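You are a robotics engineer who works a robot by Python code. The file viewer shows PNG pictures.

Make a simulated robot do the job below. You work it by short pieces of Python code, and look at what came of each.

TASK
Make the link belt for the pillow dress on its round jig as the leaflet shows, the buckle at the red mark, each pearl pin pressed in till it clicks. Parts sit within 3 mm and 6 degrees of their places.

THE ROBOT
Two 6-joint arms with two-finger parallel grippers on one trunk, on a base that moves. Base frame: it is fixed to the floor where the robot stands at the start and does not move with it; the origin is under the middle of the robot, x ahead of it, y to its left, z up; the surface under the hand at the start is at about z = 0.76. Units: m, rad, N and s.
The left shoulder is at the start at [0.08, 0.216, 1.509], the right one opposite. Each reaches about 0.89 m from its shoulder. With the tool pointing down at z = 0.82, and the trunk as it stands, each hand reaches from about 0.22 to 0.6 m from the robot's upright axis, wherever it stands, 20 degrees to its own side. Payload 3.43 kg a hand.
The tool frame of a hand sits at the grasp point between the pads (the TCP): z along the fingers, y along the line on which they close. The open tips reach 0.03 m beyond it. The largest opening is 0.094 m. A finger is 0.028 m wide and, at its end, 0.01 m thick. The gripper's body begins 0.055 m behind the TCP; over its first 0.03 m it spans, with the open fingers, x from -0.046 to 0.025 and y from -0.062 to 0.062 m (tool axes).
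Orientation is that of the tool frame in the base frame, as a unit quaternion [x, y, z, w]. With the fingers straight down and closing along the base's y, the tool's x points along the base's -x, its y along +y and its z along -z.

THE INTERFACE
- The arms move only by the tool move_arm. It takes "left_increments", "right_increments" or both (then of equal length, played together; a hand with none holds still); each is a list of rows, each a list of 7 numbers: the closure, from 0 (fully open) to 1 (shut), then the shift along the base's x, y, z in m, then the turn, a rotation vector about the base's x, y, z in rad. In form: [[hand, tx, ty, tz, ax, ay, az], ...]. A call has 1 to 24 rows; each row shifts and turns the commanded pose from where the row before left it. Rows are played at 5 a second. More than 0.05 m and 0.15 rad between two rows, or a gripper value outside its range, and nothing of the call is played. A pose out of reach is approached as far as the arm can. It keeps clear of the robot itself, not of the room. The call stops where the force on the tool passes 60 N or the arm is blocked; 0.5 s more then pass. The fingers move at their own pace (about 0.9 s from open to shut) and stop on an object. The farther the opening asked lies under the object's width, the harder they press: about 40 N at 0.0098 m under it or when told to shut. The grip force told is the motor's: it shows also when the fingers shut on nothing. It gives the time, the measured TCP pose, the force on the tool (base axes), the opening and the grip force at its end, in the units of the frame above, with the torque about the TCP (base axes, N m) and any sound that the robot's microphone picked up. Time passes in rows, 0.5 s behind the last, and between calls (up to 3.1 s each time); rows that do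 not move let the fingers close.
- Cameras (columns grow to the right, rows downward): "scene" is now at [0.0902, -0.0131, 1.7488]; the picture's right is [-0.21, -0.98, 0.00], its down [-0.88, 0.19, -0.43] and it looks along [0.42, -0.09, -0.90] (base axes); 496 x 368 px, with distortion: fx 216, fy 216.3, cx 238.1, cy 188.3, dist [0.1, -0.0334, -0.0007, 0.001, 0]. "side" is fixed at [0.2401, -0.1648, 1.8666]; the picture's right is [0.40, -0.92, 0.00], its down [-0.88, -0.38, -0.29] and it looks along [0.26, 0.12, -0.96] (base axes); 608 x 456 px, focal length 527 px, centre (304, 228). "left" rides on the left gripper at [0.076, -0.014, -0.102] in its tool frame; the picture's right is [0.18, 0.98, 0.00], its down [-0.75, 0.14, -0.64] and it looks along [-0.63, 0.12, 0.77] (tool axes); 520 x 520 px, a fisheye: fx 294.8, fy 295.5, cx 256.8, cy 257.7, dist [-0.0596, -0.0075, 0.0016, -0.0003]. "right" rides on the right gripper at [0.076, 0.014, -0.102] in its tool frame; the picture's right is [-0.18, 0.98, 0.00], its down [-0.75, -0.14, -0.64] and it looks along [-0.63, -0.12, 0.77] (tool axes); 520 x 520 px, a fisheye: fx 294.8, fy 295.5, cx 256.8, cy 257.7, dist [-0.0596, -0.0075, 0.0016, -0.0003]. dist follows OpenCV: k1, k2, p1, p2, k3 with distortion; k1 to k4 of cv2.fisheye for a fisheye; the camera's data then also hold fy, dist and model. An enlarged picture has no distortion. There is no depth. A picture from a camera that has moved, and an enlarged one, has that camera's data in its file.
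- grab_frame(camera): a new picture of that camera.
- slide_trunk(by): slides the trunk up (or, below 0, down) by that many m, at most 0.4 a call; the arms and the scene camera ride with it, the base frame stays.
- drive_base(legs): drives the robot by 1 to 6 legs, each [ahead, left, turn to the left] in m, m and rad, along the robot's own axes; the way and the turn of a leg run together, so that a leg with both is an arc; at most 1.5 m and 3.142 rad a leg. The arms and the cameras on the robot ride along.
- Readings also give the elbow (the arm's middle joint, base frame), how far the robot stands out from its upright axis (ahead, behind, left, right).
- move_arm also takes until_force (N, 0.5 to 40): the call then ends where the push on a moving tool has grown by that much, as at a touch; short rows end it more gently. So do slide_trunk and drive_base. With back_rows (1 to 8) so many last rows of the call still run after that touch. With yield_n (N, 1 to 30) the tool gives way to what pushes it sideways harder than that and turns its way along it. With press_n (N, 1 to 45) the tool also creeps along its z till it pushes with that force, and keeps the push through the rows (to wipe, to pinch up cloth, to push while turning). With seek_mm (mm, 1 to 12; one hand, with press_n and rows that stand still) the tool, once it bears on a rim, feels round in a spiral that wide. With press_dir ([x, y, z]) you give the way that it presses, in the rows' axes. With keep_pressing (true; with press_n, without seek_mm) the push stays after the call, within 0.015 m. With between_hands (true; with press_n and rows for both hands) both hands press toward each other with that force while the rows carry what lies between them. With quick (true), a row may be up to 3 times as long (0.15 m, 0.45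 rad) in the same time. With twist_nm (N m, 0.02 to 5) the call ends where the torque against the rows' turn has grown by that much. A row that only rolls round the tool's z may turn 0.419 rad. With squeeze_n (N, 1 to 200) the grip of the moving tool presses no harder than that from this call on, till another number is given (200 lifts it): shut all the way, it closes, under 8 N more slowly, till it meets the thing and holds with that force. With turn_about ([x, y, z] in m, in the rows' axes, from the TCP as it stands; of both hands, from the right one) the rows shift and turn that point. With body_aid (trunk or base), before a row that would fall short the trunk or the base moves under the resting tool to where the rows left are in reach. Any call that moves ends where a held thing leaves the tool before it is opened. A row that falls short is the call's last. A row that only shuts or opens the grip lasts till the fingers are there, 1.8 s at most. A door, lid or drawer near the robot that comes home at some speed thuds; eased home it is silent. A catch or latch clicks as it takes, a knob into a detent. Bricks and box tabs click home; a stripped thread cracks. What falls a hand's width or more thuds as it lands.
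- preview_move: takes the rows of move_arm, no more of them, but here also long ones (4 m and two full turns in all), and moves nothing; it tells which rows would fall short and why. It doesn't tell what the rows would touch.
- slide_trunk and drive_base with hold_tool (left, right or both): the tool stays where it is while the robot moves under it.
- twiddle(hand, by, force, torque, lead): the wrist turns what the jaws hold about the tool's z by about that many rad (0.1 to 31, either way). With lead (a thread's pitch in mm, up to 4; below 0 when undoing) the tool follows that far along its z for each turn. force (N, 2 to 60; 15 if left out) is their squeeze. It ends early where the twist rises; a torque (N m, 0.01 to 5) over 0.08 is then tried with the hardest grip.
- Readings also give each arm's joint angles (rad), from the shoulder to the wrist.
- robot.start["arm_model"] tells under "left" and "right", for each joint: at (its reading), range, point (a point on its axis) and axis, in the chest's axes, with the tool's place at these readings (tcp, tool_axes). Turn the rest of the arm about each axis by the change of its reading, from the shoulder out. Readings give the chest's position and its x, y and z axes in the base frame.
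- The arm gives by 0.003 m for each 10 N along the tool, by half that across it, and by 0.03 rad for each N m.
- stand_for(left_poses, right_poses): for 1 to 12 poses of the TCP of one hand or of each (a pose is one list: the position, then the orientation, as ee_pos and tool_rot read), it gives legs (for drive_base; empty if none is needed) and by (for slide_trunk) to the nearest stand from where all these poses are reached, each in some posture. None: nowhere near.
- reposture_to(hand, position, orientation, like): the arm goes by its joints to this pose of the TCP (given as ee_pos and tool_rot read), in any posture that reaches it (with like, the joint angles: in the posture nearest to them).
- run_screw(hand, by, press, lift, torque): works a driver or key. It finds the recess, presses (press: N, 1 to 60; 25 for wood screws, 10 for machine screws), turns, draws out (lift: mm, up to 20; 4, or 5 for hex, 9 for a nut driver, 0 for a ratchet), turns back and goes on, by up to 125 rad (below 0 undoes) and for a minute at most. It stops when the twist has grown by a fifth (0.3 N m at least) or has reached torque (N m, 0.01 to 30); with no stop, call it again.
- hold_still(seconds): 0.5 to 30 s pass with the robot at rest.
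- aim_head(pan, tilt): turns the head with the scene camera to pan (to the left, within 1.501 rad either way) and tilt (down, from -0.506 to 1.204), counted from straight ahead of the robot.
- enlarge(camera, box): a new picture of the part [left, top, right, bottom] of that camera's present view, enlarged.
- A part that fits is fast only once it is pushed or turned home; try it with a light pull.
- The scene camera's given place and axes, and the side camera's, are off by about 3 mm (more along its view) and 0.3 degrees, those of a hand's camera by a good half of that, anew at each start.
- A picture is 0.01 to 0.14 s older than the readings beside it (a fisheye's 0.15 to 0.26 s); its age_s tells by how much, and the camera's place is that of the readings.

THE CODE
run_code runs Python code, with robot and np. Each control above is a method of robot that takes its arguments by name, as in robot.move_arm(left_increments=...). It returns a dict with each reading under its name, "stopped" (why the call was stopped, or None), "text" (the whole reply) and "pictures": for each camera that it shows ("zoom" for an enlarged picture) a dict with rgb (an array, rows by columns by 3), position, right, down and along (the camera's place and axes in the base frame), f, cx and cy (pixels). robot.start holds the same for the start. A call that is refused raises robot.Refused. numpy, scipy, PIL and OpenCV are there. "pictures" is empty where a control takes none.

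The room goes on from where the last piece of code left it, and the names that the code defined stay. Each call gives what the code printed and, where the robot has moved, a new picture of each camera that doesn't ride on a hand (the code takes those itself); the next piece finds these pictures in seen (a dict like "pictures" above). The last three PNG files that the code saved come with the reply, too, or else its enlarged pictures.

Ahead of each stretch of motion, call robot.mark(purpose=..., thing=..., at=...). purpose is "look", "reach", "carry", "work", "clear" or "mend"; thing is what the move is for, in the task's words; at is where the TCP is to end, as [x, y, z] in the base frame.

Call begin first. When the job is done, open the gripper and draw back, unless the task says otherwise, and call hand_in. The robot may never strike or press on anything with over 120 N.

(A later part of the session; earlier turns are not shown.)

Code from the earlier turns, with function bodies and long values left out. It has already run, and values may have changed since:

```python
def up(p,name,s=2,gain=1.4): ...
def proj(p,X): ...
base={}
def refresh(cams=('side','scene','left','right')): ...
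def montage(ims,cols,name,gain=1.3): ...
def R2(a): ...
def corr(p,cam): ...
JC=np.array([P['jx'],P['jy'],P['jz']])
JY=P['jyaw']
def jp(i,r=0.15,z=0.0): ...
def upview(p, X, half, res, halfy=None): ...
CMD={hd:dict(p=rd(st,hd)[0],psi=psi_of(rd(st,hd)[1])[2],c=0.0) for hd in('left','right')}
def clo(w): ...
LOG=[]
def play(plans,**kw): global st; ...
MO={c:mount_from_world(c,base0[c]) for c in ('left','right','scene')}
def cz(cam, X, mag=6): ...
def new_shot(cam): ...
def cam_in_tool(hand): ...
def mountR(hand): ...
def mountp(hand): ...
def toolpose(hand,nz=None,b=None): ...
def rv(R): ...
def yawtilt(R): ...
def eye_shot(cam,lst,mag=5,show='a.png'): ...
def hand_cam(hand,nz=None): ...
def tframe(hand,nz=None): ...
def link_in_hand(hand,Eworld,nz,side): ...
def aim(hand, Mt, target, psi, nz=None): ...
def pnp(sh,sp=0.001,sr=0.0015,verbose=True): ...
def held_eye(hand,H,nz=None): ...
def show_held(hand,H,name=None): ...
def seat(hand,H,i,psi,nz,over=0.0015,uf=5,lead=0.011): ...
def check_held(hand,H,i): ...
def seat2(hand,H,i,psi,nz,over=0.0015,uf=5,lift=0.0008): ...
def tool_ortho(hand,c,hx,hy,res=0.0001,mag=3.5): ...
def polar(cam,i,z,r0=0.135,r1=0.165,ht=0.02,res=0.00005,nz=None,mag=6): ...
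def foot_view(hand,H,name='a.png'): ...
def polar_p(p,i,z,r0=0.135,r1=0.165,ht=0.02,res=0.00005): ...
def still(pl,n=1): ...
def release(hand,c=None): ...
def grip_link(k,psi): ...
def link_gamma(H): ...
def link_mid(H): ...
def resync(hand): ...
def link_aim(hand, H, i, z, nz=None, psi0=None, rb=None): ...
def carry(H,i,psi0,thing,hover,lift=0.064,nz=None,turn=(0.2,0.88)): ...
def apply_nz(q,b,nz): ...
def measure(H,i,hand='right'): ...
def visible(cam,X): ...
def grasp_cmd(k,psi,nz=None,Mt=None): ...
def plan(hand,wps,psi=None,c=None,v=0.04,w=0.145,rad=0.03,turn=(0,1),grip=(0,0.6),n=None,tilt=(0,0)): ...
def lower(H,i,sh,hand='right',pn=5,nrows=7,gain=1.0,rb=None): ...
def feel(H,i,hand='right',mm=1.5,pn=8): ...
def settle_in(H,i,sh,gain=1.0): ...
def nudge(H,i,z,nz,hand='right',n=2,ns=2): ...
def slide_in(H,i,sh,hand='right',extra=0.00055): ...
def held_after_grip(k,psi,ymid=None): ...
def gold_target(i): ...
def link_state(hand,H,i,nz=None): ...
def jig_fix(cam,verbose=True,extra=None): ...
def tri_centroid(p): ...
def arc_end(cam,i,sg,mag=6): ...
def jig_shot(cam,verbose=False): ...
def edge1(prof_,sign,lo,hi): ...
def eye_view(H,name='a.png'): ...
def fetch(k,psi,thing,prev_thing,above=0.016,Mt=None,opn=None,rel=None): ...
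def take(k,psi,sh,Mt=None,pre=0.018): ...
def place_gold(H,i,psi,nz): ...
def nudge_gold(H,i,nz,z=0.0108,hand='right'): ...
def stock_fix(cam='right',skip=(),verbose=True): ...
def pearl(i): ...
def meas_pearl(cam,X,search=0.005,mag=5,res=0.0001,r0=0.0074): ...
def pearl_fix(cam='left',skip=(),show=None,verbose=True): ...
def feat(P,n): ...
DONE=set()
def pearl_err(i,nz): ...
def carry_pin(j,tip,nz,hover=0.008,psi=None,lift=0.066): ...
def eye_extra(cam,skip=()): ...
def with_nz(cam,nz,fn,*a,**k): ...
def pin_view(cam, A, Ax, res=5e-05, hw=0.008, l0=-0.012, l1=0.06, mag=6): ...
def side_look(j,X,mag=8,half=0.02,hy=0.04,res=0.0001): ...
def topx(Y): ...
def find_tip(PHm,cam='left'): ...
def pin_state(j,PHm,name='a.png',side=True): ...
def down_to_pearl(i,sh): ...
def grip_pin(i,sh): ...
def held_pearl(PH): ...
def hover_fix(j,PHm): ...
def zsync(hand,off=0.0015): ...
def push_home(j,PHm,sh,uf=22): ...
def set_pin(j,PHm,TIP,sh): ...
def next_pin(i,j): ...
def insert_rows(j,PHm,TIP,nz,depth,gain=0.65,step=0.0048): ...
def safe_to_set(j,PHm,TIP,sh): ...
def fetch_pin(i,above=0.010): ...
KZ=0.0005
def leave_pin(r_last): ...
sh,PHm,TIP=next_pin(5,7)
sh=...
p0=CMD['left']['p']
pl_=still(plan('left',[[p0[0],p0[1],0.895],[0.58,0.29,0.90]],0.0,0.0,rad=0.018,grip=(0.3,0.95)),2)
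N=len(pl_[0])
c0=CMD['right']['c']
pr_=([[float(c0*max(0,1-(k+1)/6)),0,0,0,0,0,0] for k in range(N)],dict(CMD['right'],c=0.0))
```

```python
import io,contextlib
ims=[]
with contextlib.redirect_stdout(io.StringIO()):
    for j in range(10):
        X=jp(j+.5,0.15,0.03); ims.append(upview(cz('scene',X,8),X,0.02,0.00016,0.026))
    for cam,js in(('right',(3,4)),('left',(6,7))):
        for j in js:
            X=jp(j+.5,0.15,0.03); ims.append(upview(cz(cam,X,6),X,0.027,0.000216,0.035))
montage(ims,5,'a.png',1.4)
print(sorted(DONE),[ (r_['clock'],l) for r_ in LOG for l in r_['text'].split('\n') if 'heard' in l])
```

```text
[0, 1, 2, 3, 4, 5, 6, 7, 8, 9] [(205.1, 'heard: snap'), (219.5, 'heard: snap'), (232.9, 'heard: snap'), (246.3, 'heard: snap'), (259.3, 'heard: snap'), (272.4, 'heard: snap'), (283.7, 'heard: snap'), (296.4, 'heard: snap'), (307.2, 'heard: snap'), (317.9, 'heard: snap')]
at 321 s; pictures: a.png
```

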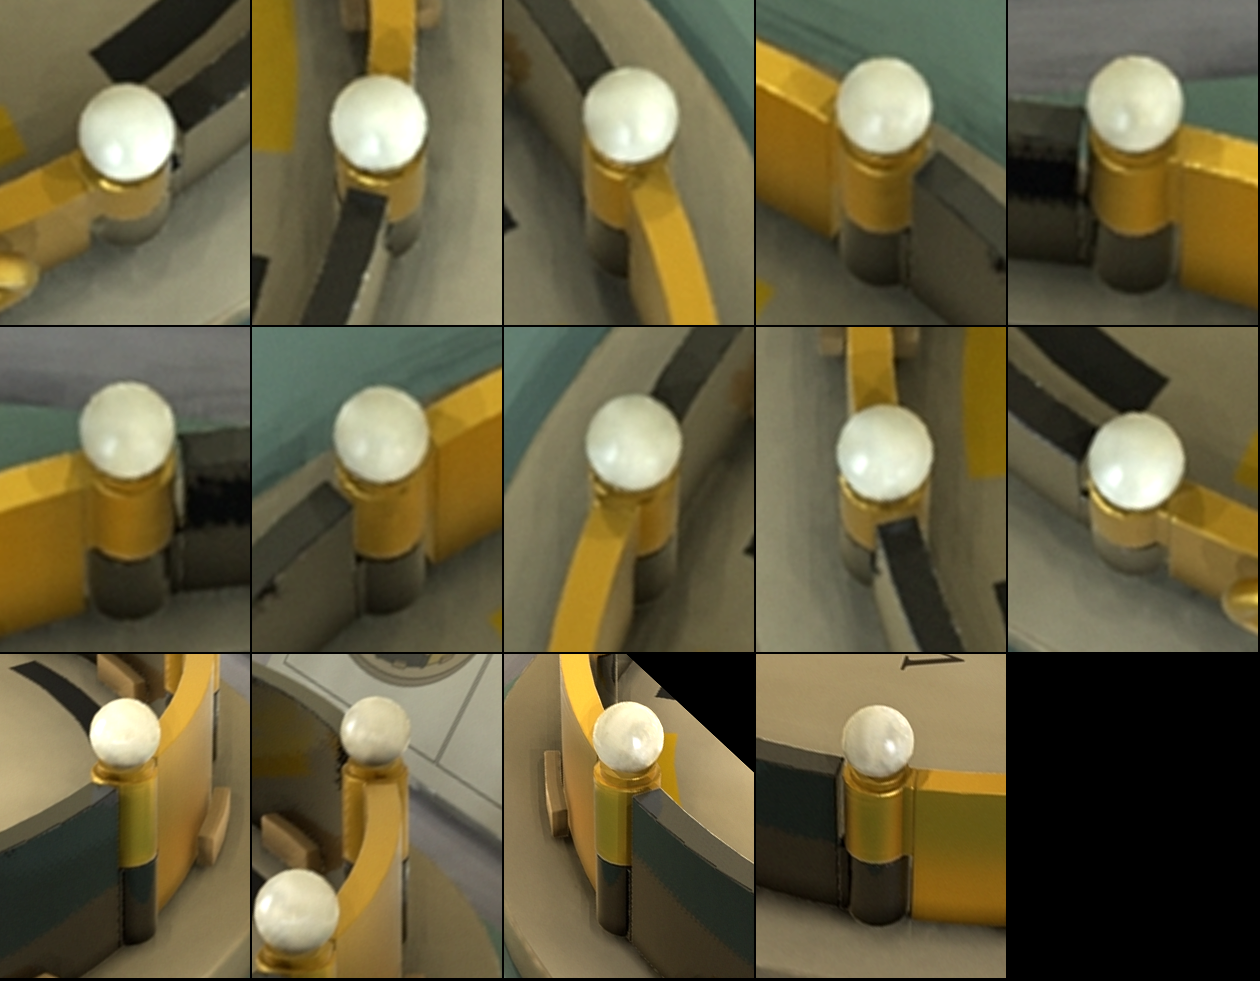

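Request:
hand_in()

```text
Handed in.
```

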